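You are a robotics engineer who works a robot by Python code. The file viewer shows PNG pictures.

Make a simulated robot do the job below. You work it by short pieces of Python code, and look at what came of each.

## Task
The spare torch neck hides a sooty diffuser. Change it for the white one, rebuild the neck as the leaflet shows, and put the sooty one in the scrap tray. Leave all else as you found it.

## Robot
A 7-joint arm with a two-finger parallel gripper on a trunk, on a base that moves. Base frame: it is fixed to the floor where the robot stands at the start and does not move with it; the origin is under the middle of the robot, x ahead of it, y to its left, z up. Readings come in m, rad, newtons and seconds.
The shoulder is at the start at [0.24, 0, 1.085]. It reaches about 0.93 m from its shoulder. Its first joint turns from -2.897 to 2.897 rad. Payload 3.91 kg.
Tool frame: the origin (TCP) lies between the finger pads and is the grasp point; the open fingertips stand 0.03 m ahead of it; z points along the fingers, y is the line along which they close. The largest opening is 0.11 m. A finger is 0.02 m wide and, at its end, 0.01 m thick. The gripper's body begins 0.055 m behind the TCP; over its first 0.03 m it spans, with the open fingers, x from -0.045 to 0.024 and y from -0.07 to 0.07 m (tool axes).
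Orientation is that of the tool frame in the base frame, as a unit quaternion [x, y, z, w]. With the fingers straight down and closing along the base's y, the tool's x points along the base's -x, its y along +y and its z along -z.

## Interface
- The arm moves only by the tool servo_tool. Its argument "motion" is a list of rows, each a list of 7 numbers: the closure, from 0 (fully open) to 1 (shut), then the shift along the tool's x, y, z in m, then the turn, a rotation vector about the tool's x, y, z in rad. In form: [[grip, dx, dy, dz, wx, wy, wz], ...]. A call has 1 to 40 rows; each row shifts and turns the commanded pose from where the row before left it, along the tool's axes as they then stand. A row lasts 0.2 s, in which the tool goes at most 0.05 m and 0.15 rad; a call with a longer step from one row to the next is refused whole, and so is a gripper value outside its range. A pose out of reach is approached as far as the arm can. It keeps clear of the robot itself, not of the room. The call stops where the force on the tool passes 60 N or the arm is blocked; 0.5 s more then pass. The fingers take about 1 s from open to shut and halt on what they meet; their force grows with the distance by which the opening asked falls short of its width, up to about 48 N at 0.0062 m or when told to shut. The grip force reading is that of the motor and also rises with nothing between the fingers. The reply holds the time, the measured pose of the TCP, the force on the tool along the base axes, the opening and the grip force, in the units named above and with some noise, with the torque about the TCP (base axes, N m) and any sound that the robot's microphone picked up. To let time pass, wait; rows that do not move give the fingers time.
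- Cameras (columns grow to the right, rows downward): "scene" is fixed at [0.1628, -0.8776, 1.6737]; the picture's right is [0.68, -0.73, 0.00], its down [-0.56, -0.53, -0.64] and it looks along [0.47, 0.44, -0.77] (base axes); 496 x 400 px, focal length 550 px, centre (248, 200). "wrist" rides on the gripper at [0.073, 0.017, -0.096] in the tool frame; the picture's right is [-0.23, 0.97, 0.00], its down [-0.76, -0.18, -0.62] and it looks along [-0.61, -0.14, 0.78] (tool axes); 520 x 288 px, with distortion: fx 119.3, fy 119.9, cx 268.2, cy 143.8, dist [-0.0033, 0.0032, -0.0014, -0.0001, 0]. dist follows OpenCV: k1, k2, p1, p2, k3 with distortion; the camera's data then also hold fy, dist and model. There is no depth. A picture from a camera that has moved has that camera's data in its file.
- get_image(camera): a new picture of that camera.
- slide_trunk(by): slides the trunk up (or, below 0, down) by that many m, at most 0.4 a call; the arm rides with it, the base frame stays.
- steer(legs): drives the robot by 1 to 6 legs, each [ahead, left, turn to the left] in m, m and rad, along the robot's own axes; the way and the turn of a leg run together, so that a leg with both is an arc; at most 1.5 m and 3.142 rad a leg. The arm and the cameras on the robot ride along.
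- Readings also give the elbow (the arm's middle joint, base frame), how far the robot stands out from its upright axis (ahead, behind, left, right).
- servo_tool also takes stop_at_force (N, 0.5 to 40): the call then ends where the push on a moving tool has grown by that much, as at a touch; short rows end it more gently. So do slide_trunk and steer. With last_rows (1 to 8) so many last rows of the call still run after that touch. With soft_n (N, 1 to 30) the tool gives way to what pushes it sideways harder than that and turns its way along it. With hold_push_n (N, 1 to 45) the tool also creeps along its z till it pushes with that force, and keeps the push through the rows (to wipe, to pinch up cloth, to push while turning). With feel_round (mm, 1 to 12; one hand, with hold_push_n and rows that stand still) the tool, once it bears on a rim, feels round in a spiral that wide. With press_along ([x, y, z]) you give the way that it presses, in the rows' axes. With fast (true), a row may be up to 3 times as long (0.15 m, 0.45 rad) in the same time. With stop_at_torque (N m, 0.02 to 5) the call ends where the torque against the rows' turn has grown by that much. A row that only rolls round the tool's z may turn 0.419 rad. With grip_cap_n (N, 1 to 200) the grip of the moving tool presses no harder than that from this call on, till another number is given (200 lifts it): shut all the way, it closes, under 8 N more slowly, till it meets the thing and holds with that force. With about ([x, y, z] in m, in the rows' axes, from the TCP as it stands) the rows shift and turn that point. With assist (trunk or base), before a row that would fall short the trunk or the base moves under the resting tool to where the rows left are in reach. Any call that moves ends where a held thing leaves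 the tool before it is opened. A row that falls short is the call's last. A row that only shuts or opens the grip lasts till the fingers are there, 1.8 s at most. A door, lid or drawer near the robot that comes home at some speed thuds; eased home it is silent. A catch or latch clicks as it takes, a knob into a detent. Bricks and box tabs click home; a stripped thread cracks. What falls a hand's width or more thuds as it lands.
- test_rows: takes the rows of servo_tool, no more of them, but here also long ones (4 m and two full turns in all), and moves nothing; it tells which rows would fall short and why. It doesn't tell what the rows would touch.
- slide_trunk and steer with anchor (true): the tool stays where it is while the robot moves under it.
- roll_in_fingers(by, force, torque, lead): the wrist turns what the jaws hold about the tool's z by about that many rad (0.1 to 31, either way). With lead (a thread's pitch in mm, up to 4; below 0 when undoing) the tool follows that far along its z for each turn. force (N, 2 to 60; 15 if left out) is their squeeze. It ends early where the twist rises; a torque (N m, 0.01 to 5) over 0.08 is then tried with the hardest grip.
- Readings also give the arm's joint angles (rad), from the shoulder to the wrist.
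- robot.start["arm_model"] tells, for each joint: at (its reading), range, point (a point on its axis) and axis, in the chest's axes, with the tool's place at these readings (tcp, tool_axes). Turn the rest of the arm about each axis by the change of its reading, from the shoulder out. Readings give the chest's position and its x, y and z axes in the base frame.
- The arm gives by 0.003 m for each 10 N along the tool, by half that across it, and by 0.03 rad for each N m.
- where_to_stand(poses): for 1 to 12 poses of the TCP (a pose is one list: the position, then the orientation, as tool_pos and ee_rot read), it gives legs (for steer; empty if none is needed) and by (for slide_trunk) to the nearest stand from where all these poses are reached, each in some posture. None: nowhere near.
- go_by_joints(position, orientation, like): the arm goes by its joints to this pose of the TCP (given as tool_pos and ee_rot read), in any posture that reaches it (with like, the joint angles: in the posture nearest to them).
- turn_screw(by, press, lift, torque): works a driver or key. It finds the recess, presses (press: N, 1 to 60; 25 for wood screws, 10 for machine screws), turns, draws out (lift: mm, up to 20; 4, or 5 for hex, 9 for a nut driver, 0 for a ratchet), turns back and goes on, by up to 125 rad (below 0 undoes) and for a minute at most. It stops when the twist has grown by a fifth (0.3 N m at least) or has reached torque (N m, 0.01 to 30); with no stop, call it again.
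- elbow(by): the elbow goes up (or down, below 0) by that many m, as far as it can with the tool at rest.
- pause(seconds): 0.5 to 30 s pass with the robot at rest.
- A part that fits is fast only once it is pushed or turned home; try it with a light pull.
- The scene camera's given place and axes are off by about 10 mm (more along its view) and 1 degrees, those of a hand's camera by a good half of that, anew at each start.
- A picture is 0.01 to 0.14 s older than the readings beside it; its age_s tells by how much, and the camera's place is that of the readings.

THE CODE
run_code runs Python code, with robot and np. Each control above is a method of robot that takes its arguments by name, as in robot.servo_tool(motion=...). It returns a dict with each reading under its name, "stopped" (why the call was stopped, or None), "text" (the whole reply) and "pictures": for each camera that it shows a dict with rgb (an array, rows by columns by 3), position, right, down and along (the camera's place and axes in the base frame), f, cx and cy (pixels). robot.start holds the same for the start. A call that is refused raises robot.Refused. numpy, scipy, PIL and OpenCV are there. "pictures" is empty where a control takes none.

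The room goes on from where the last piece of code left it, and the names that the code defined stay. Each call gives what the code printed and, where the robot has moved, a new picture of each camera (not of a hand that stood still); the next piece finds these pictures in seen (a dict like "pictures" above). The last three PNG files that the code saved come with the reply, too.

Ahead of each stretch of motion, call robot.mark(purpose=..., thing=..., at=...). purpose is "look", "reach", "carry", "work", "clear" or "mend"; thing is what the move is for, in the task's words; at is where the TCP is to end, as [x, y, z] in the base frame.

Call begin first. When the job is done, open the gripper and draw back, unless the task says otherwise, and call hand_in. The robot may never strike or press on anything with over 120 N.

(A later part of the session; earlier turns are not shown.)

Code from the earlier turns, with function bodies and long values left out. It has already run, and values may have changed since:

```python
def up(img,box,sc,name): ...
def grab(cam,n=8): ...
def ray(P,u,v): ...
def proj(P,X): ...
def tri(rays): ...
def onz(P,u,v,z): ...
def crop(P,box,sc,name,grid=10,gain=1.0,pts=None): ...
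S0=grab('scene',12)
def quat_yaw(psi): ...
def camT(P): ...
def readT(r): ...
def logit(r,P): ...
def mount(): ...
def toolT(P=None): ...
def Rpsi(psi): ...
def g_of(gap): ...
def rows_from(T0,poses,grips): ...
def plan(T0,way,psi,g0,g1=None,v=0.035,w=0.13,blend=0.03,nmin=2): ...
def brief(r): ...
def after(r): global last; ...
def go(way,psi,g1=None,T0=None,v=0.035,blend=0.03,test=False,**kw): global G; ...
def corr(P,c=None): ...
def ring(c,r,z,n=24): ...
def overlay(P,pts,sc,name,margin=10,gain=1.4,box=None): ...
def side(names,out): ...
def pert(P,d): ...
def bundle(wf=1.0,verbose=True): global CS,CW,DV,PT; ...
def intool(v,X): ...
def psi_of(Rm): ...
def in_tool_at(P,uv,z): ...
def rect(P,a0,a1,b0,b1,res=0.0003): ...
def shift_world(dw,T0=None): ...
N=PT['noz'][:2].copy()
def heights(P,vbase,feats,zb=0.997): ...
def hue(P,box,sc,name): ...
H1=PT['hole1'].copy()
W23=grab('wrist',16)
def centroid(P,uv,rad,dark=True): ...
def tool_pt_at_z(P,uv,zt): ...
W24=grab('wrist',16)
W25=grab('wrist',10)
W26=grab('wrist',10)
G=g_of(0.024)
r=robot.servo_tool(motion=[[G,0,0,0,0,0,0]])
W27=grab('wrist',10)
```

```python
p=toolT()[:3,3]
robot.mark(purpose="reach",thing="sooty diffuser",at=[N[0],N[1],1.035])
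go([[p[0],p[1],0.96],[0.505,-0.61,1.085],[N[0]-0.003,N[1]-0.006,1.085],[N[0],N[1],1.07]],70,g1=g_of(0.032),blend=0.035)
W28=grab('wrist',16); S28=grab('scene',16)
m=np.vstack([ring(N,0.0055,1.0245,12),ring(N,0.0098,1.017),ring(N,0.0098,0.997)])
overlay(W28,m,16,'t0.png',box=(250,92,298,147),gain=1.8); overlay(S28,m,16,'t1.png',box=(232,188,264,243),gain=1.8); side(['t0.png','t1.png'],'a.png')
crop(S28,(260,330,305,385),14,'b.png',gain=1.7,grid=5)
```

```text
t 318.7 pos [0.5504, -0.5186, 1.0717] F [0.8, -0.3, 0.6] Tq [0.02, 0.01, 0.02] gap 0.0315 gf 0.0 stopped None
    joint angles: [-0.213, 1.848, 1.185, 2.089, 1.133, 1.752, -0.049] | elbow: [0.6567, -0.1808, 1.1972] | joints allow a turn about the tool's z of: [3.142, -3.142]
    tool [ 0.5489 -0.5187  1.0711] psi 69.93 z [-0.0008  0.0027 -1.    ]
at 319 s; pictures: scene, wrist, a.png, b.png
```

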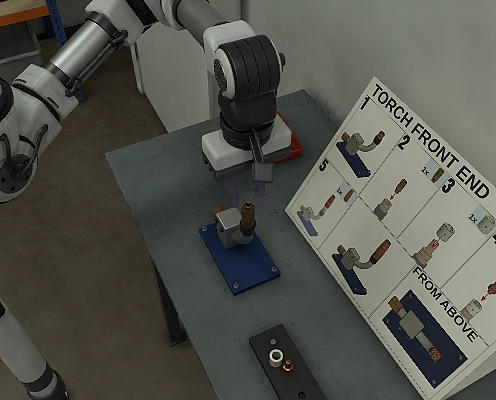

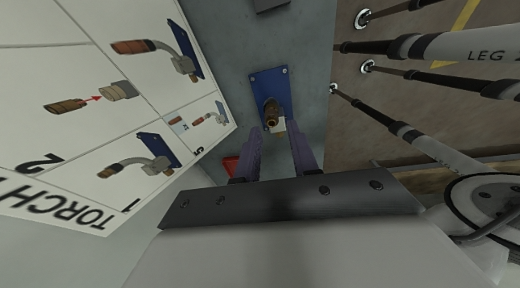

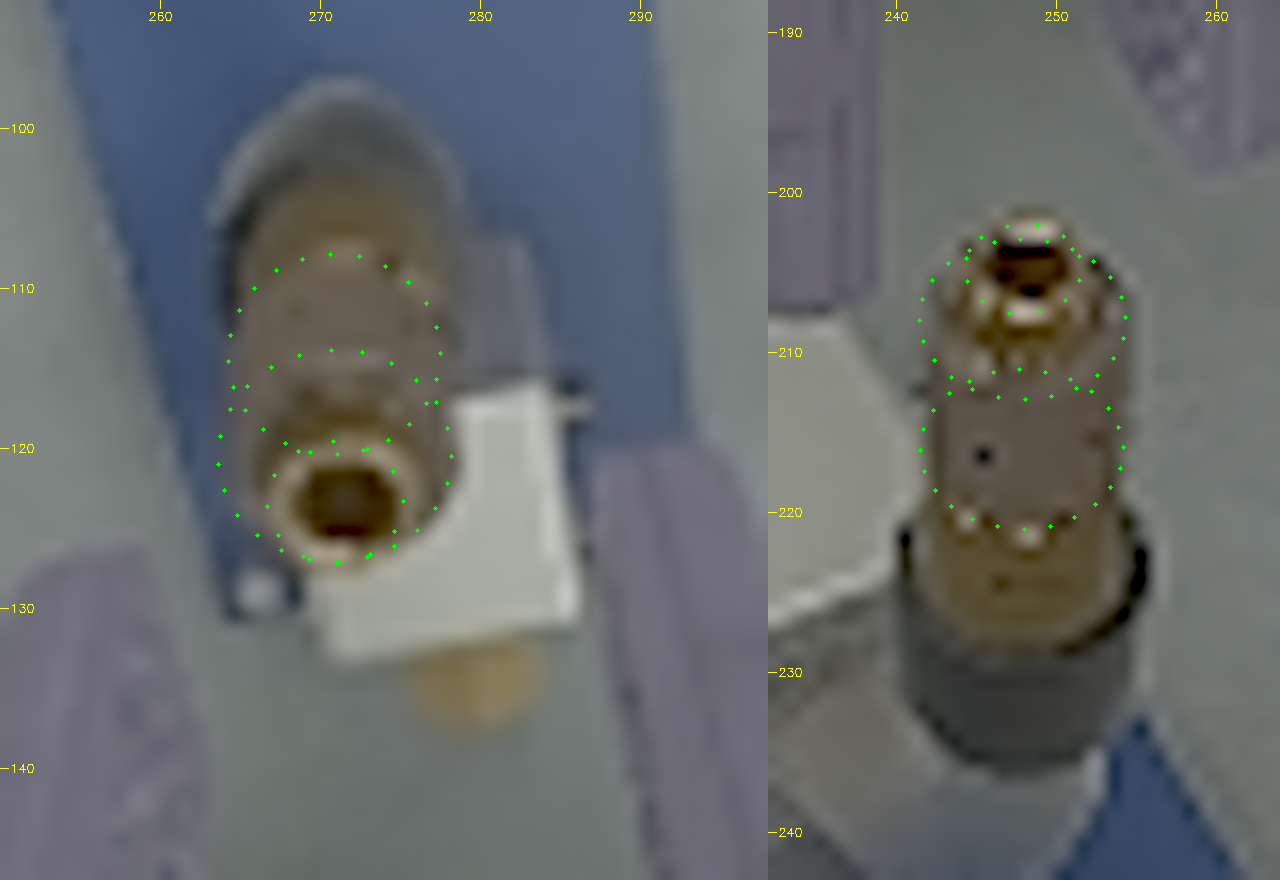

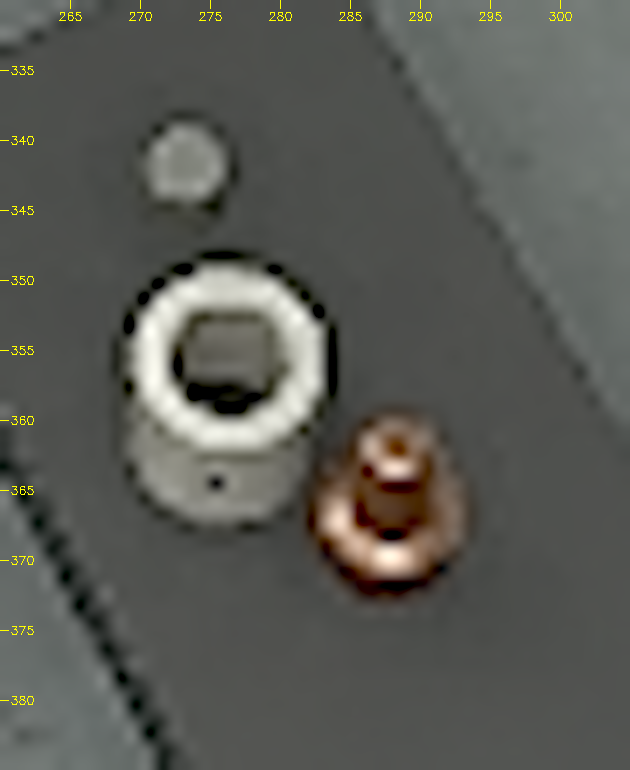

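```python
X=onz(corr(W28),271.8,123.5,1.0245); print(X)
go([[X[0],X[1],1.052],[X[0],X[1],1.0365]],70,v=0.01,blend=0.006)
W29=grab('wrist',12)
overlay(W29,m,16,'a.png',box=(250,105,298,160),gain=1.8)
```

```text
[ 0.5507 -0.52    1.0245]
t 320.2 pos [0.5543, -0.5215, 1.0358] F [0.5, -0.4, 0.0] Tq [-0.01, -0.02, -0.03] gap 0.0315 gf 0.0 stopped None
    joint angles: [-0.216, 1.808, 1.255, 2.126, 1.199, 1.707, -0.051] | elbow: [0.6616, -0.1815, 1.1778] | joints allow a turn about the tool's z of: [3.142, -2.967]
    tool [ 0.5529 -0.5209  1.0351] psi 70.03 z [ 0.0002  0.0046 -1.    ]
at 320 s; pictures: scene, wrist, a.png
```

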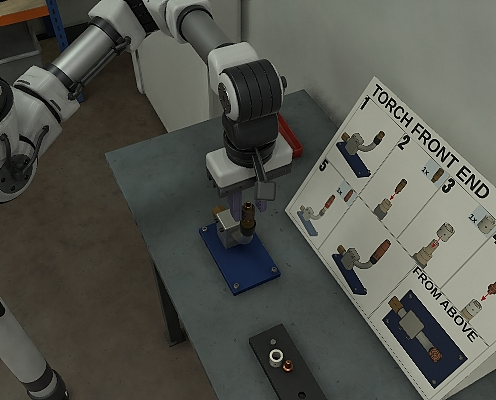

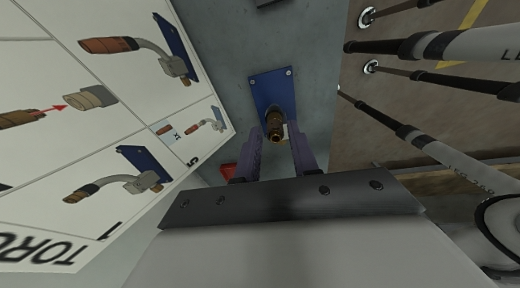

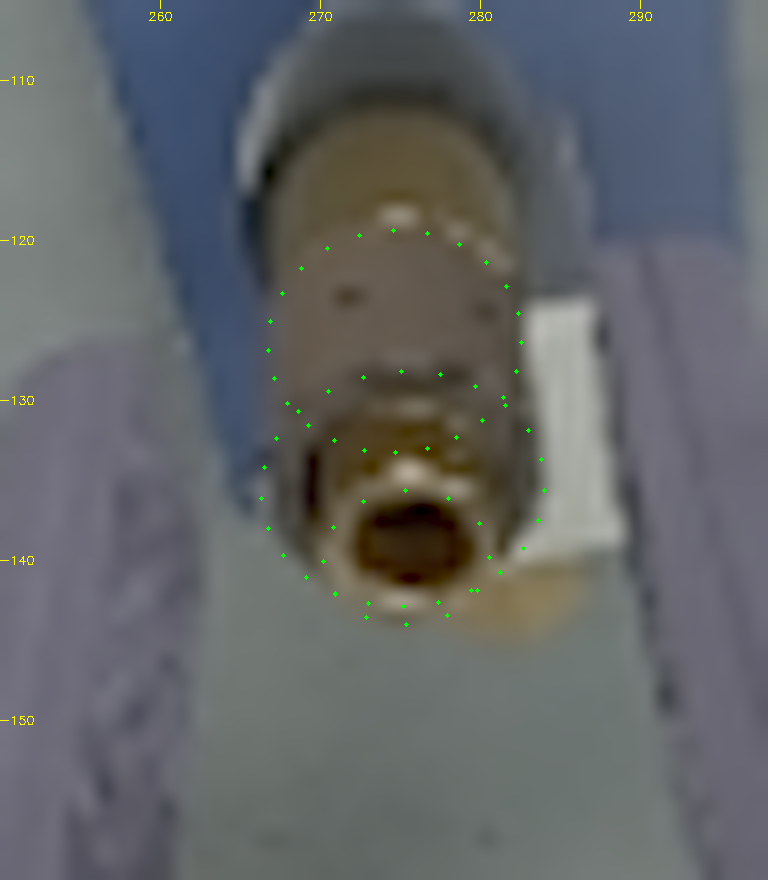

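```python
d=in_tool_at(W29,(275.7,138.7),1.0245); print(d)
r=robot.servo_tool(motion=[[g_of(0.026),d[0]*0.7,d[1]*0.7,0,0,0,0],[1,0,0,0,0,0,0],[1,0,0,0,0,0,0],[1,0,0,0,0,0,0]],grip_cap_n=20); G=1.0; after(r)
W30=grab('wrist',10); SOOT_GRIP=toolT()
robot.mark(purpose="work",thing="sooty diffuser: slide it off",at=[N[0],N[1],1.08])
r=robot.servo_tool(motion=[[1,0,0,-0.005,0,0,0]]*9,stop_at_force=8); after(r)
W31=grab('wrist',16); S31=grab('scene',20)
crop(W30,(250,100,298,155),12,'t0.png',gain=1.9);crop(W31,(250,100,298,155),12,'t1.png',gain=1.9); side(['t0.png','t1.png'],'a.png')
crop(S31,(228,175,268,240),16,'b.png',gain=1.9,grid=5)
for n,uv in dict(t1=(235,118.5),t2=(275,107),t3=(302.5,148),t4=(259.5,161.5)).items(): print(n,onz(corr(S0),*uv,0.872))
print('floor',onz(corr(S0),268,137,0.852))
```

```text
[0.0018 0.0019 0.0106]
t 321.7 pos [0.5518, -0.5219, 1.0371] F [0.9, 0.4, 1.4] Tq [-0.02, -0.01, 0.02] gap 0.0187 gf 18.2 stopped None
    mean force: [-0.41, -0.11, -0.06] | joint angles: [-0.211, 1.81, 1.255, 2.126, 1.197, 1.705, -0.056] | elbow: [0.6604, -0.1852, 1.1798] | joints allow a turn about the tool's z of: [3.142, -2.967]
    tool [ 0.553  -0.5217  1.0377] psi 69.94 z [-0.0008  0.0056 -1.    ]
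t 323.9 pos [0.5529, -0.5227, 1.0806] F [-0.6, -0.5, 0.0] Tq [0.01, 0.0, 0.01] gap 0.0187 gf 17.6 stopped None
    joint angles: [-0.204, 1.866, 1.175, 2.059, 1.115, 1.765, -0.038] | elbow: [0.6562, -0.185, 1.2035] | joints allow a turn about the tool's z of: [3.142, -3.142]
    tool [ 0.5511 -0.5219  1.0804] psi 69.99 z [-0.0015  0.0027 -1.    ]
t1 [ 0.7958 -0.2495  0.872 ]
t2 [ 0.8834 -0.2862  0.872 ]
t3 [ 0.8281 -0.4115  0.872 ]
t4 [ 0.739  -0.3743  0.872 ]
floor [ 0.8188 -0.3253  0.852 ]
at 324 s; pictures: scene, wrist, a.png, b.png
```

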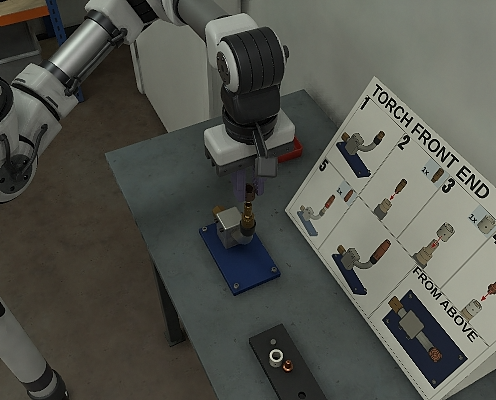

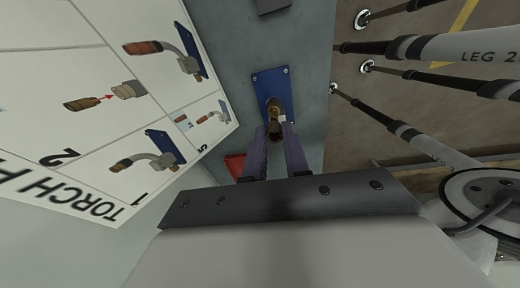

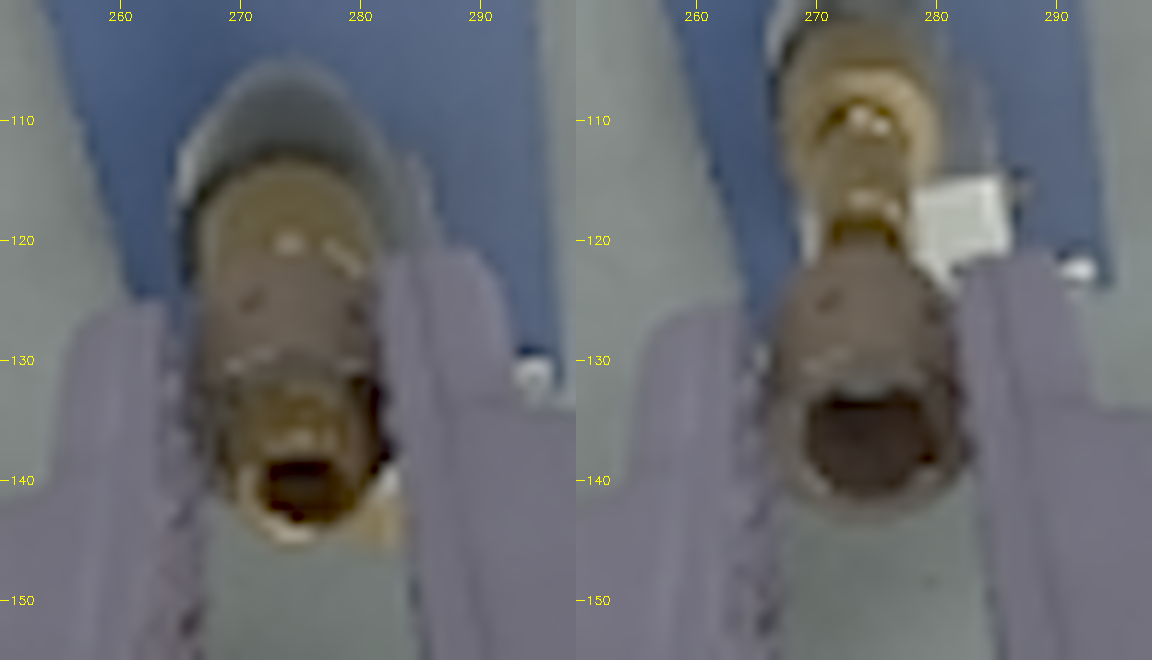

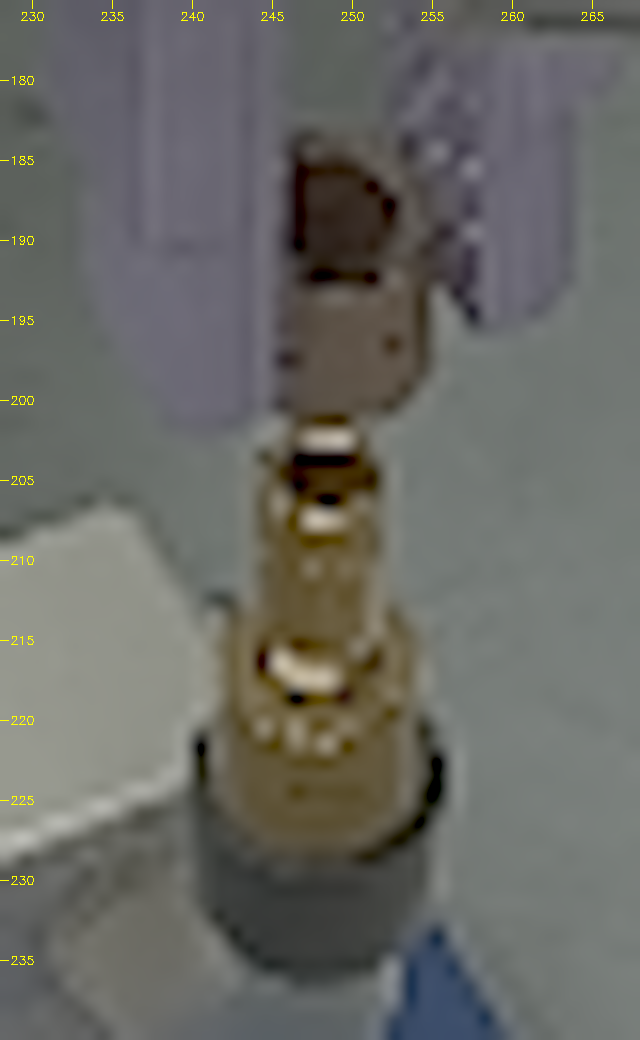

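```python
TR=np.array([0.808,-0.328])
way=[[0.575,-0.497,1.09],[TR[0]-0.03,TR[1]-0.015,1.02],[TR[0],TR[1],0.96],[TR[0],TR[1],0.915]]
go(way,25,test=True)
robot.mark(purpose="carry",thing="sooty diffuser: into the scrap tray",at=[TR[0],TR[1],0.892])
go(way,25,blend=0.04)
W32=grab('wrist',8); S32=grab('scene',20)
crop(W32,(205,60,345,180),8,'a.png',gain=1.5)
crop(S32,(228,185,268,240),16,'b.png',gain=1.9,grid=5)
```

```text
every row is in reach
t 327.2 pos [0.8098, -0.3298, 0.9165] F [0.7, -0.6, -0.7] Tq [0.01, 0.02, 0.02] gap 0.0187 gf 17.8 stopped None
    joint angles: [-0.681, 1.628, 1.531, 1.782, 1.503, 1.599, 1.599] | elbow: [0.6164, -0.0261, 1.1096] | joints allow a turn about the tool's z of: [1.396, -4.712]
    tool [ 0.8095 -0.3296  0.917 ] psi 25.29 z [-0.0006 -0.0008 -1.    ]
at 327 s; pictures: scene, wrist, a.png, b.png
```

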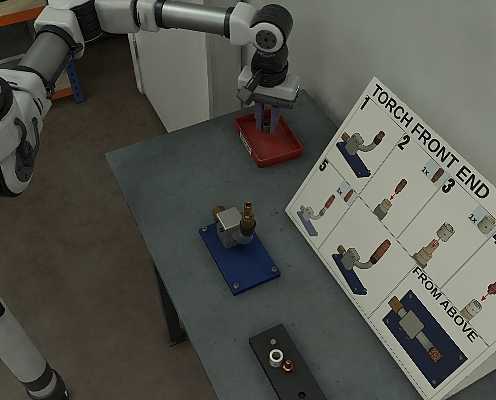

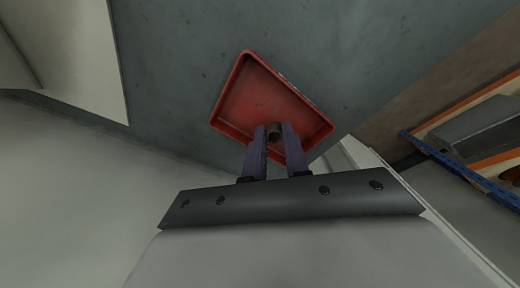

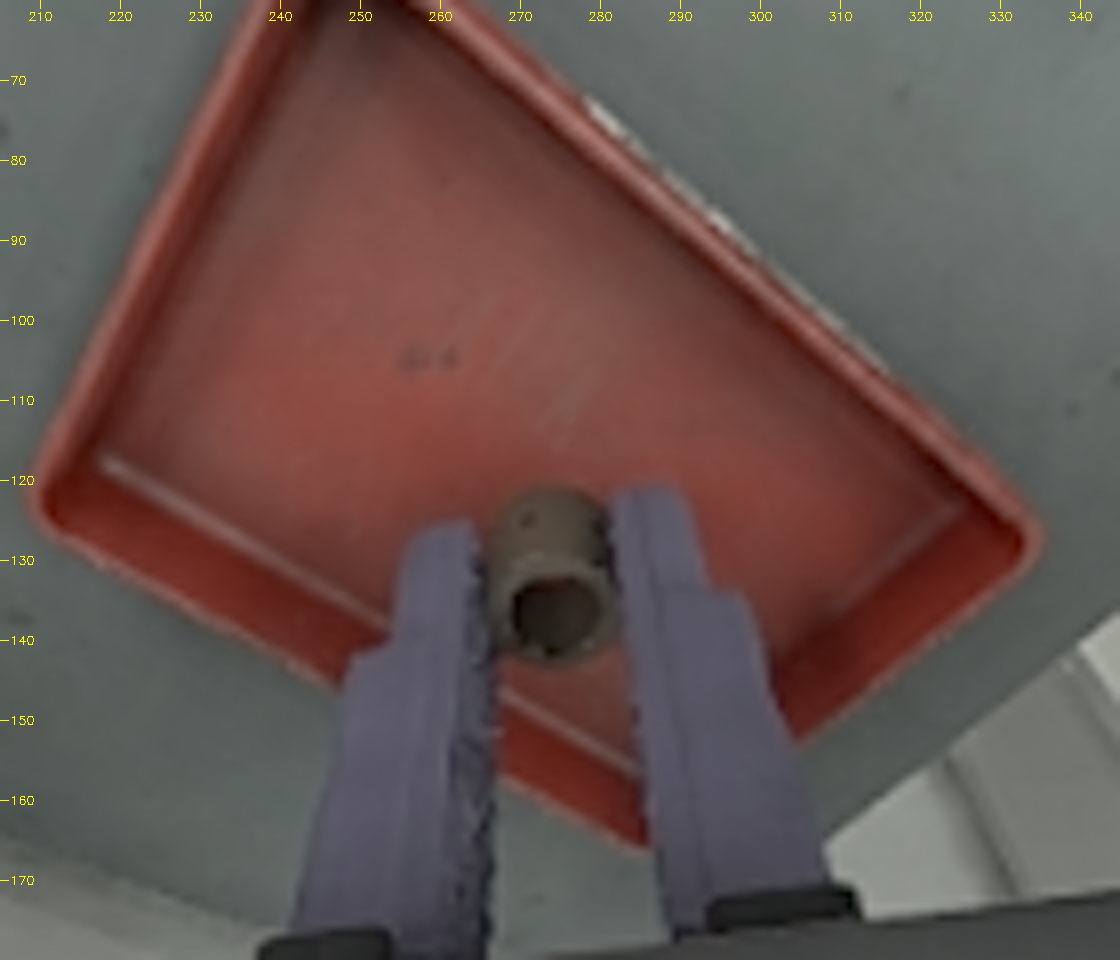

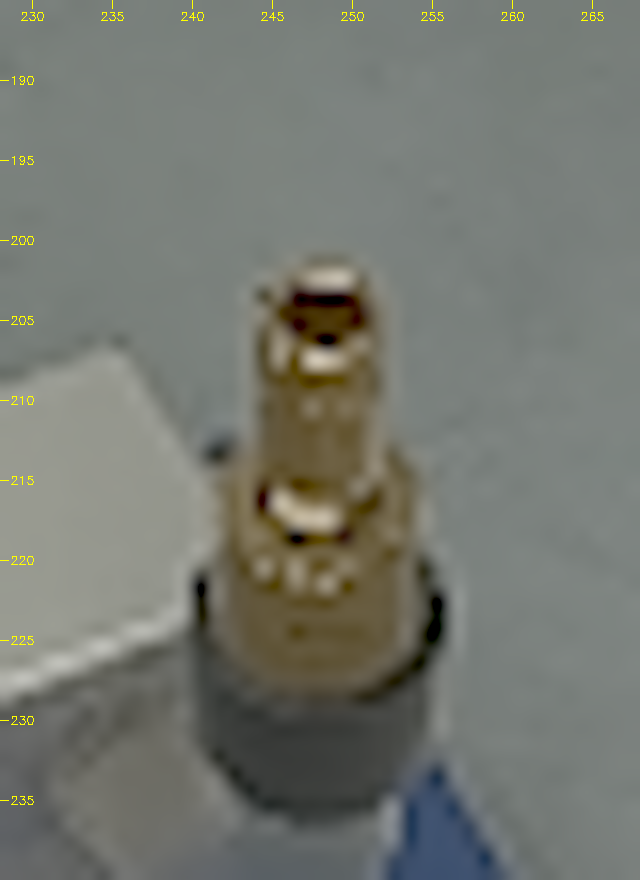

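```python
r=robot.servo_tool(motion=[[1,0,0,0.005,0,0,0]]*7,stop_at_force=2.5); after(r)
if r['stopped']:
    robot.mark(purpose="clear",thing="sooty diffuser",at=[TR[0],TR[1],0.97])
    G=g_of(0.03); r=robot.servo_tool(motion=[[G,0,0,0,0,0,0]]); after(r)
    p=toolT()[:3,3]
    robot.mark(purpose="reach",thing="brass tip holder (to retighten it)",at=[N[0],N[1],1.04])
    go([[p[0],p[1],0.97],[0.66,-0.42,1.085],[N[0]+0.005,N[1]+0.004,1.085],[N[0],N[1],1.068]],70,g1=g_of(0.022),blend=0.04)
W33=grab('wrist',16); S33=grab('scene',16)
m=np.vstack([ring(N,0.0055,1.0245,12),ring(N,0.0055,1.003,12),ring(N,0.0098,0.997)])
overlay(W33,m,16,'t0.png',box=(250,92,298,147),gain=1.8); crop(W33,(250,92,298,147),16,'t1.png',gain=1.8); side(['t0.png','t1.png'],'a.png')
crop(S33,(225,95,315,175),8,'b.png',gain=1.5)
```

```text
t 329.1 pos [0.8086, -0.3292, 0.8905] F [-0.6, 0.3, 0.2] Tq [0.01, 0.03, 0.0] gap 0.0187 gf 17.6 stopped stopped in row 7: the force on the tool changed by as much as was asked; the commanded pose now lies on the row's line, as far along as the tool got
    joint angles: [-0.684, 1.599, 1.573, 1.789, 1.541, 1.564, 1.597] | elbow: [0.6177, -0.023, 1.0999] | joints allow a turn about the tool's z of: [1.396, -4.538] | stopped in row 7: the force on the tool changed by as much as was asked; the commanded pose now lies on the row's line, as far along as the tool got
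    tool [ 0.8085 -0.3287  0.8906] psi 25.35 z [-0.0004 -0.001  -1.    ]
t 329.9 pos [0.8096, -0.3292, 0.8908] F [0.0, -0.2, 0.1] Tq [-0.01, 0.0, 0.0] gap 0.0301 gf 0.0 stopped None
    mean force: [0.07, -0.1, 0.22] | joint angles: [-0.684, 1.599, 1.573, 1.787, 1.541, 1.564, 1.607] | elbow: [0.6177, -0.023, 1.0999] | joints allow a turn about the tool's z of: [1.396, -4.538]
    tool [ 0.8103 -0.3286  0.8889] psi 24.87 z [-0.0022 -0.0011 -1.    ]
t 333.6 pos [0.5494, -0.5203, 1.0693] F [0.8, -0.2, 1.4] Tq [0.04, -0.01, 0.0] gap 0.0225 gf 0.0 stopped None
    joint angles: [-0.248, 1.946, 1.241, 2.091, 1.084, 1.649, -0.003] | elbow: [0.6423, -0.1757, 1.2273] | joints allow a turn about the tool's z of: [3.142, -2.967]
    tool [ 0.5493 -0.5208  1.0685] psi 70.03 z [-0.0001 -0.0014 -1.    ]
at 334 s; pictures: scene, wrist, a.png, b.png
```

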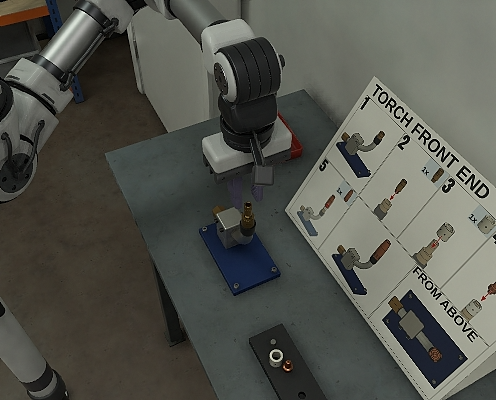

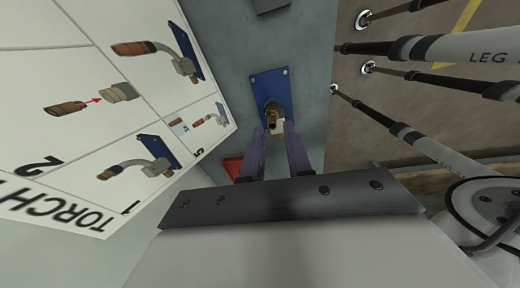

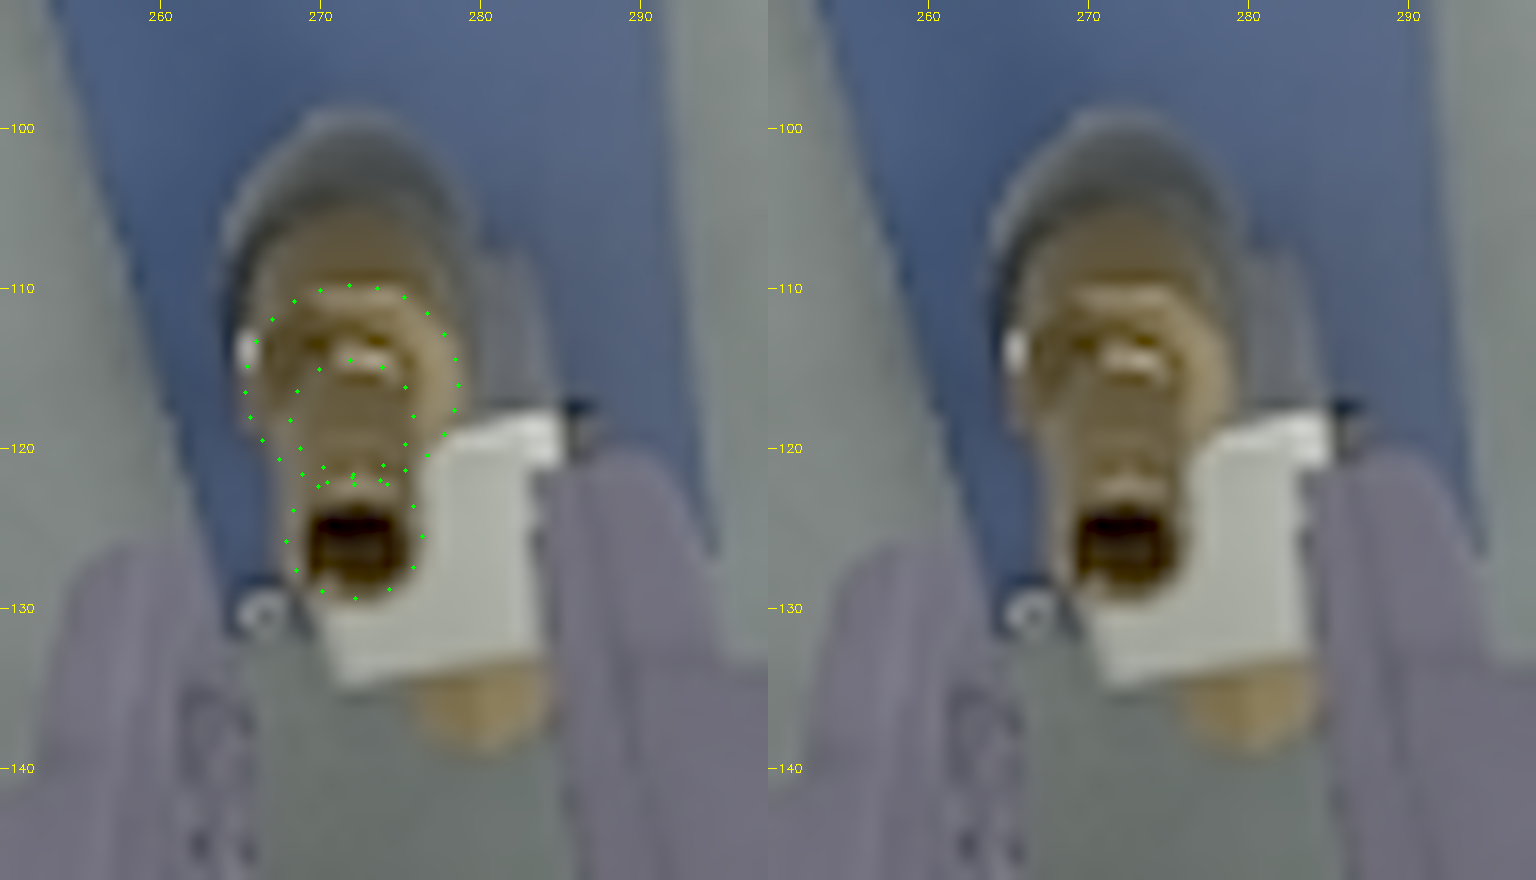

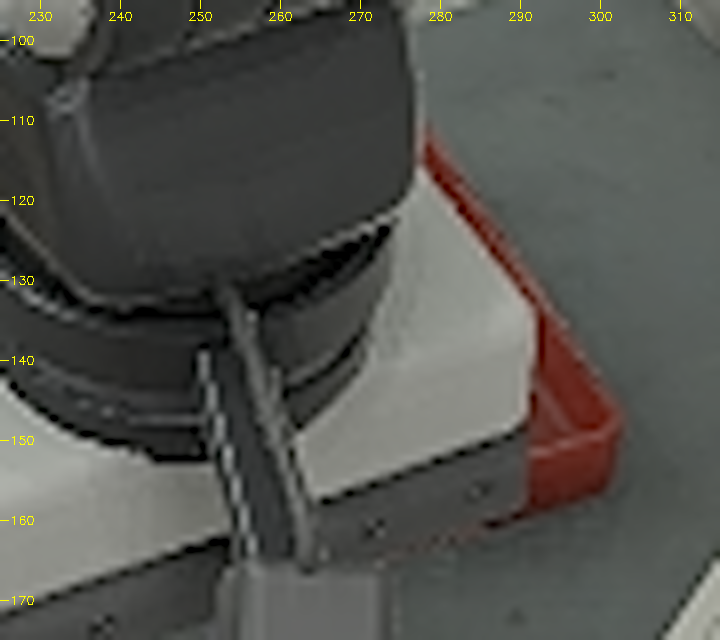

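```python
X=onz(corr(W33),272.3,125.9,1.0245); print(X)
robot.mark(purpose="mend",thing="brass tip holder: grip it to screw it home again",at=[X[0],X[1],1.042])
Tt=toolT(W33); dv=(X[:2]-Tt[:2,3])*0.75+Tt[:2,3]
go([[dv[0],dv[1],1.056],[dv[0],dv[1],1.0425]],70,v=0.01,blend=0.006)
W34=grab('wrist',12)
overlay(W34,m,16,'t0.png',box=(250,105,298,160),gain=1.8); crop(W34,(250,105,298,160),16,'t1.png',gain=1.8); side(['t0.png','t1.png'],'a.png')
```

```text
[ 0.5516 -0.5202  1.0245]
t 335.0 pos [0.5501, -0.5203, 1.0419] F [-0.6, -0.9, -0.1] Tq [-0.03, -0.04, 0.01] gap 0.0225 gf 0.1 stopped None
    joint angles: [-0.253, 1.918, 1.292, 2.128, 1.131, 1.611, -0.01] | elbow: [0.6476, -0.1751, 1.2171] | joints allow a turn about the tool's z of: [3.142, -2.967]
    tool [ 0.5508 -0.5207  1.0408] psi 70.01 z [ 0.002  -0.0021 -1.    ]
at 335 s; pictures: scene, wrist, a.png
```

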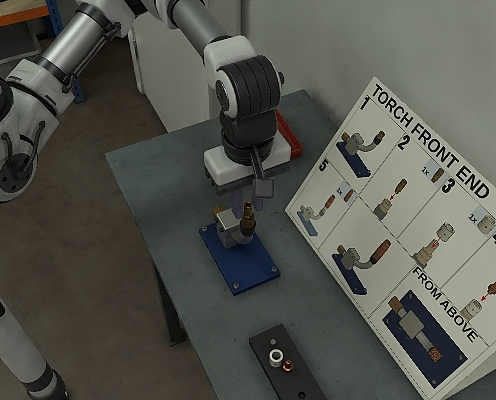

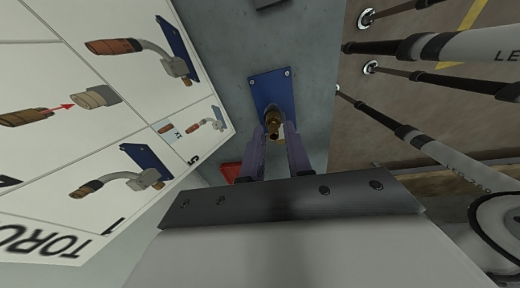

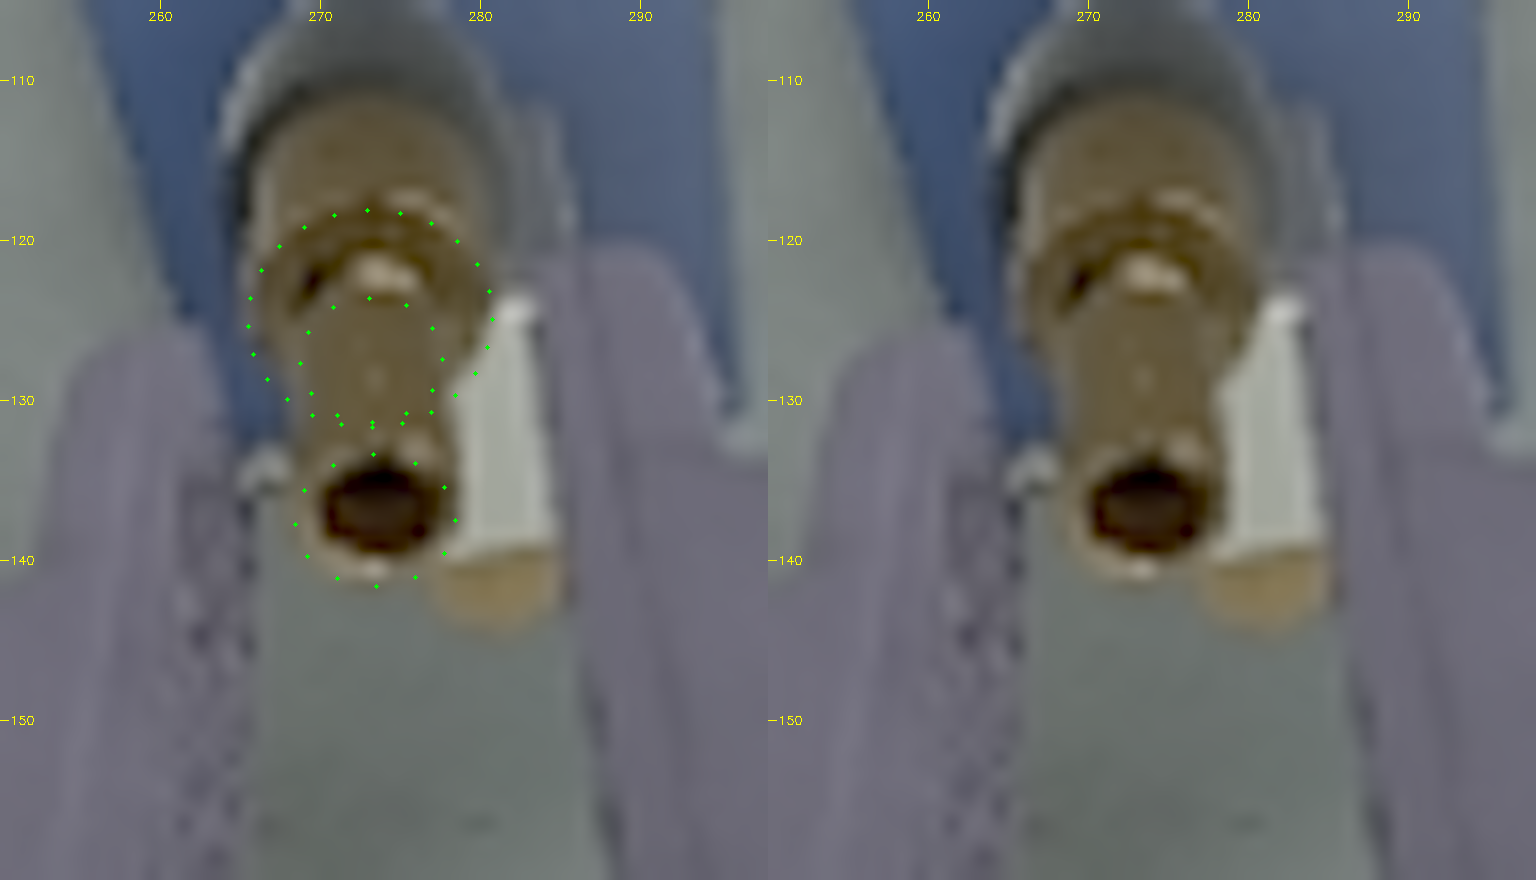

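```python
d=in_tool_at(W34,(273.6,136.8),1.0245); print(d)
robot.mark(purpose="work",thing="brass tip holder: screw it home",at=[N[0],N[1],1.036])
G=g_of(0.019); r=robot.servo_tool(motion=[[G,d[0]*0.6,d[1]*0.6,-0.0005,0,0,0]]); after(r)
r=robot.roll_in_fingers(by=31,force=25,lead=1.25,torque=0.25); print(r['text']); after(r)
W35=grab('wrist',16); S35=grab('scene',16)
overlay(W35,m,16,'t0.png',box=(250,105,298,160),gain=1.8); crop(S35,(228,185,268,240),16,'t1.png',gain=1.9,grid=5); side(['t0.png','t1.png'],'a.png')
```

```text
[ 0.0007 -0.0004  0.0163]
t 335.9 pos [0.5523, -0.5211, 1.0424] F [-0.6, -0.8, 0.9] Tq [-0.01, 0.01, 0.0] gap 0.0188 gf 0.2 stopped None
    joint angles: [-0.251, 1.918, 1.29, 2.122, 1.129, 1.613, -0.009] | elbow: [0.647, -0.1739, 1.216] | joints allow a turn about the tool's z of: [3.142, -2.967]
    tool [ 0.5518 -0.5207  1.0426] psi 70.03 z [-0.0002 -0.0013 -1.    ]
t: 394.6
tool_pos: [0.5506, -0.5219, 1.0405]
ee_rot: [0.709, 0.705, 0.001, 0.0]
wrist_force: [-0.1, 0.1, -0.7]
mean force: [0.05, 0.12, -0.1]
wrist_torque: [-0.02, 0.02, 0.0]
finger_gap: 0.0193
grip_force: 0.0
joint angles: [-0.152, 1.649, 1.168, 2.128, 1.283, 1.868, 2.683]
elbow: [0.6742, -0.202, 1.1298]
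trunk travel left (down, up): [-0.601, 0.082]
robot x, y, heading: [0.074, -0.2246, 0.001]
stands out: [0.667, 0.34, 0.34, 0.347]
chest position: [0.2159, -0.2246, 1.0874]
chest axes: [[1.0, 0.0016, 0.0], [-0.0016, 1.0, 0.0], [0.0, 0.0, 1.0]]
fingers rolled: 18.5
strokes: 7
t 394.6 pos [0.5506, -0.5219, 1.0405] F [-0.1, 0.1, -0.7] Tq [-0.02, 0.02, 0.0] gap 0.0193 gf 0.0 stopped None
    mean force: [0.05, 0.12, -0.1] | joint angles: [-0.152, 1.649, 1.168, 2.128, 1.283, 1.868, 2.683] | elbow: [0.6742, -0.202, 1.1298] | fingers rolled: 18.5 | strokes: 7
    tool [ 0.5514 -0.5218  1.0373] psi -90.22 z [ 0.0013 -0.     -1.    ]
at 395 s; pictures: scene, wrist, a.png
```

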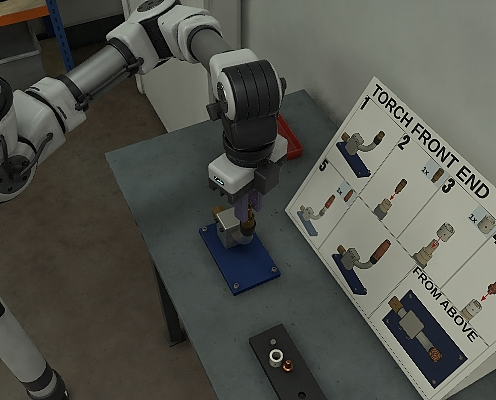

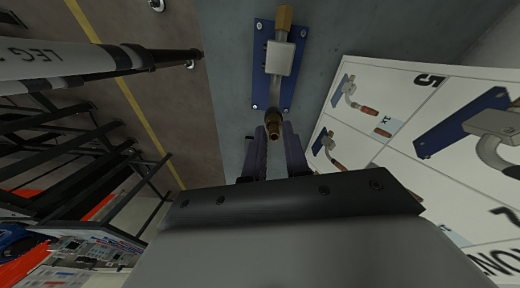

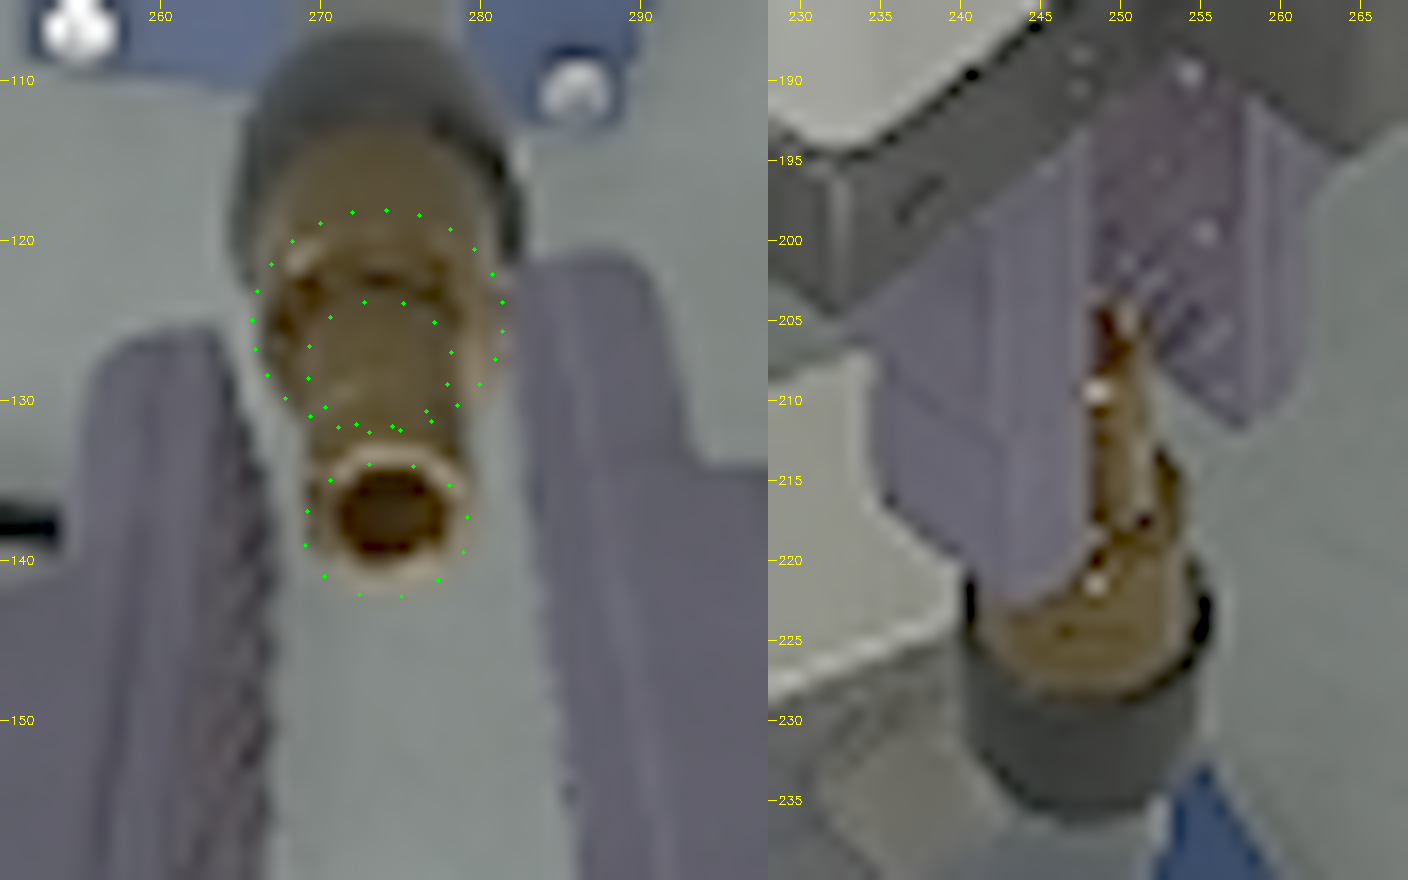

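```python
r=robot.roll_in_fingers(by=14,force=25,lead=1.25,torque=0.25); print(r['text']); after(r)
W36=grab('wrist',16); S36=grab('scene',16)
overlay(W36,m,16,'t0.png',box=(250,105,298,160),gain=1.8); crop(S36,(228,185,268,240),16,'t1.png',gain=1.9,grid=5); side(['t0.png','t1.png'],'a.png')
```

```text
t: 438.9
tool_pos: [0.5519, -0.5209, 1.0376]
ee_rot: [-0.245, 0.97, 0.0, 0.004]
wrist_force: [1.2, 0.0, 1.2]
mean force: [-0.01, 0.23, 0.15]
wrist_torque: [0.03, 0.0, -0.02]
finger_gap: 0.0189
grip_force: 0.2
joint angles: [-0.241, 1.904, 1.304, 2.131, 1.155, 1.614, 0.703]
elbow: [0.6509, -0.1765, 1.2135]
trunk travel left (down, up): [-0.602, 0.08]
robot x, y, heading: [0.074, -0.2246, 0.001]
stands out: [0.649, 0.34, 0.34, 0.359]
chest position: [0.2159, -0.2246, 1.0874]
chest axes: [[1.0, 0.0016, 0.0], [-0.0016, 1.0, 0.0], [0.0, 0.0, 1.0]]
fingers rolled: 6.772
strokes: 5
stopped: it turns too hard, or the strokes slip, at about 0.18 N m
t 438.9 pos [0.5519, -0.5209, 1.0376] F [1.2, 0.0, 1.2] Tq [0.03, 0.0, -0.02] gap 0.0189 gf 0.2 stopped it turns too hard, or the strokes slip, at about 0.18 N m
    mean force: [-0.01, 0.23, 0.15] | joint angles: [-0.241, 1.904, 1.304, 2.131, 1.155, 1.614, 0.703] | elbow: [0.6509, -0.1765, 1.2135] | fingers rolled: 6.772 | strokes: 5 | stopped: it turns too hard, or the strokes slip, at about 0.18 N m
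    tool [ 0.5514 -0.5213  1.0363] psi 28.46 z [ 0.0088  0.003  -1.    ]
at 439 s; pictures: scene, wrist, a.png
```

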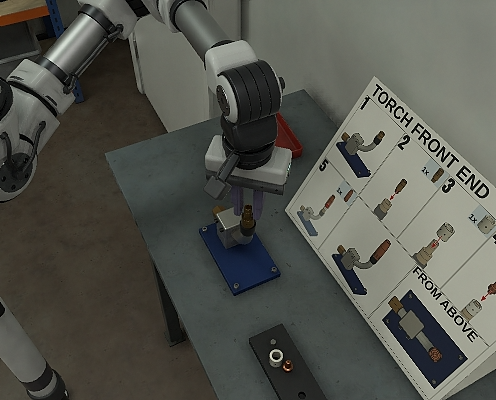

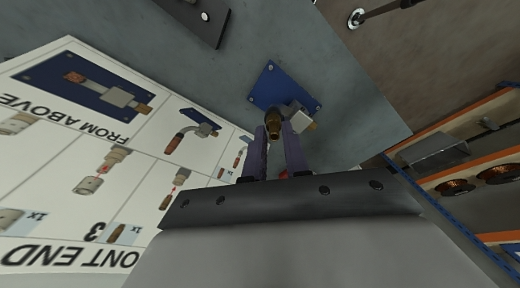

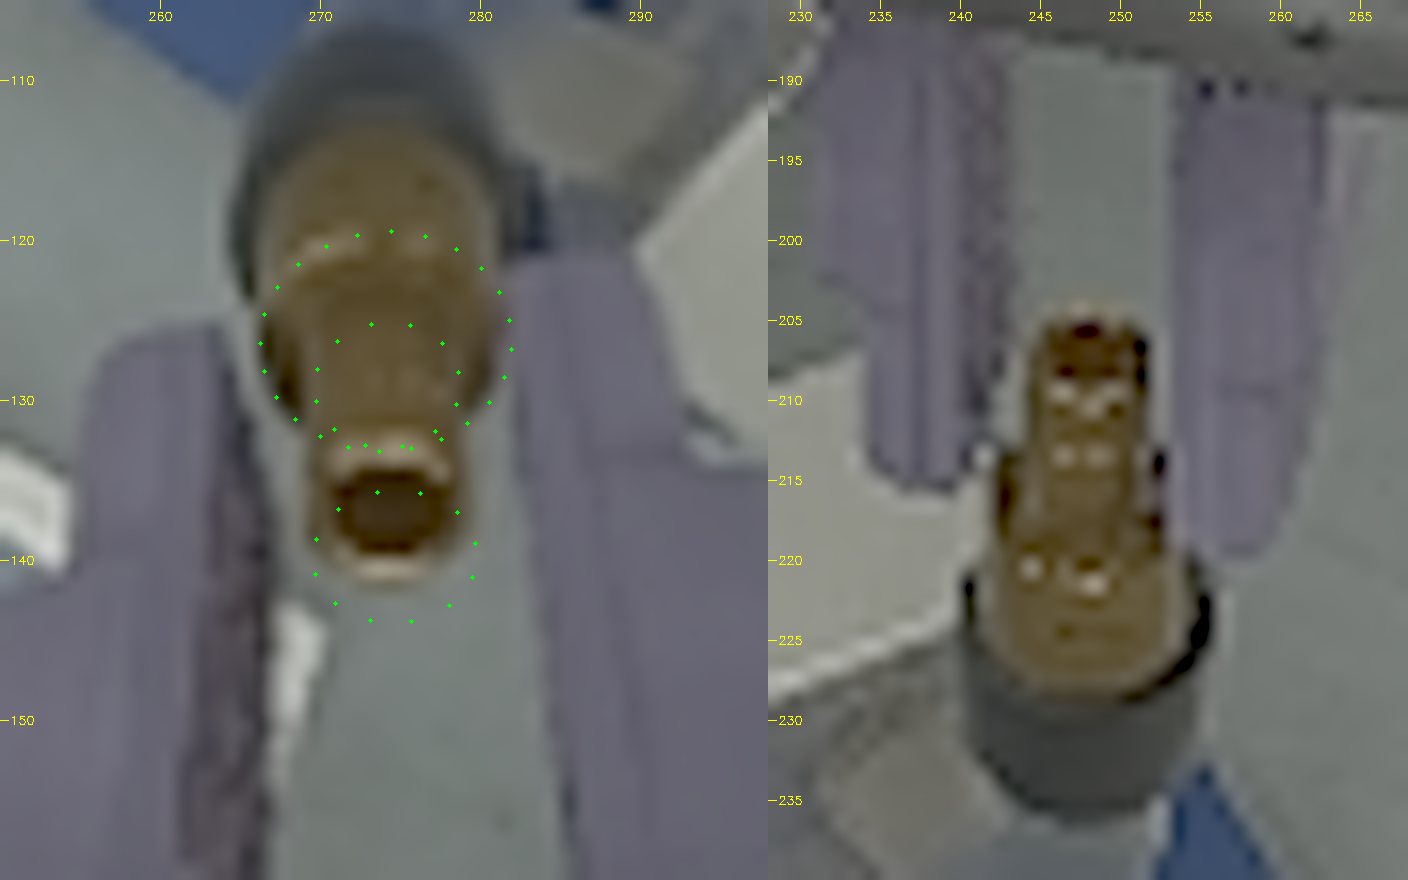

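```python
G=g_of(0.019)
WH=onz(corr(S33),276.4,355.3,0.882)-onz(corr(S0),277.2,356.1,0.882)+PT['white']; print(WH)
p=toolT()[:3,3]
robot.mark(purpose="reach",thing="white diffuser",at=[WH[0],WH[1],0.902])
go([[p[0],p[1],1.085],[0.50,-0.60,1.06],[WH[0],WH[1],0.98],[WH[0],WH[1],0.935]],95,g1=g_of(0.032),blend=0.025)
W37=grab('wrist',16); S37=grab('scene',16)
crop(W37,(250,92,298,147),16,'t0.png',gain=1.6,grid=5); crop(S37,(228,185,268,240),16,'t1.png',gain=1.9,grid=5); side(['t0.png','t1.png'],'a.png')
crop(S37,(225,95,315,175),8,'b.png',gain=1.5)
```

```text
[ 0.4546 -0.6738  0.8819]
t 441.6 pos [0.4562, -0.6744, 0.9339] F [-0.4, 0.1, -0.7] Tq [0.0, -0.01, -0.02] gap 0.0317 gf 0.1 stopped None
    joint angles: [0.312, 1.845, 1.627, 1.904, 1.328, 1.435, -0.71] | elbow: [0.6354, -0.3657, 1.1802] | joints allow a turn about the tool's z of: [3.665, -2.269]
    tool [ 0.4555 -0.6744  0.9343] psi 95.15 z [ 0.0039  0.0022 -1.    ]
at 442 s; pictures: scene, wrist, a.png, b.png
```

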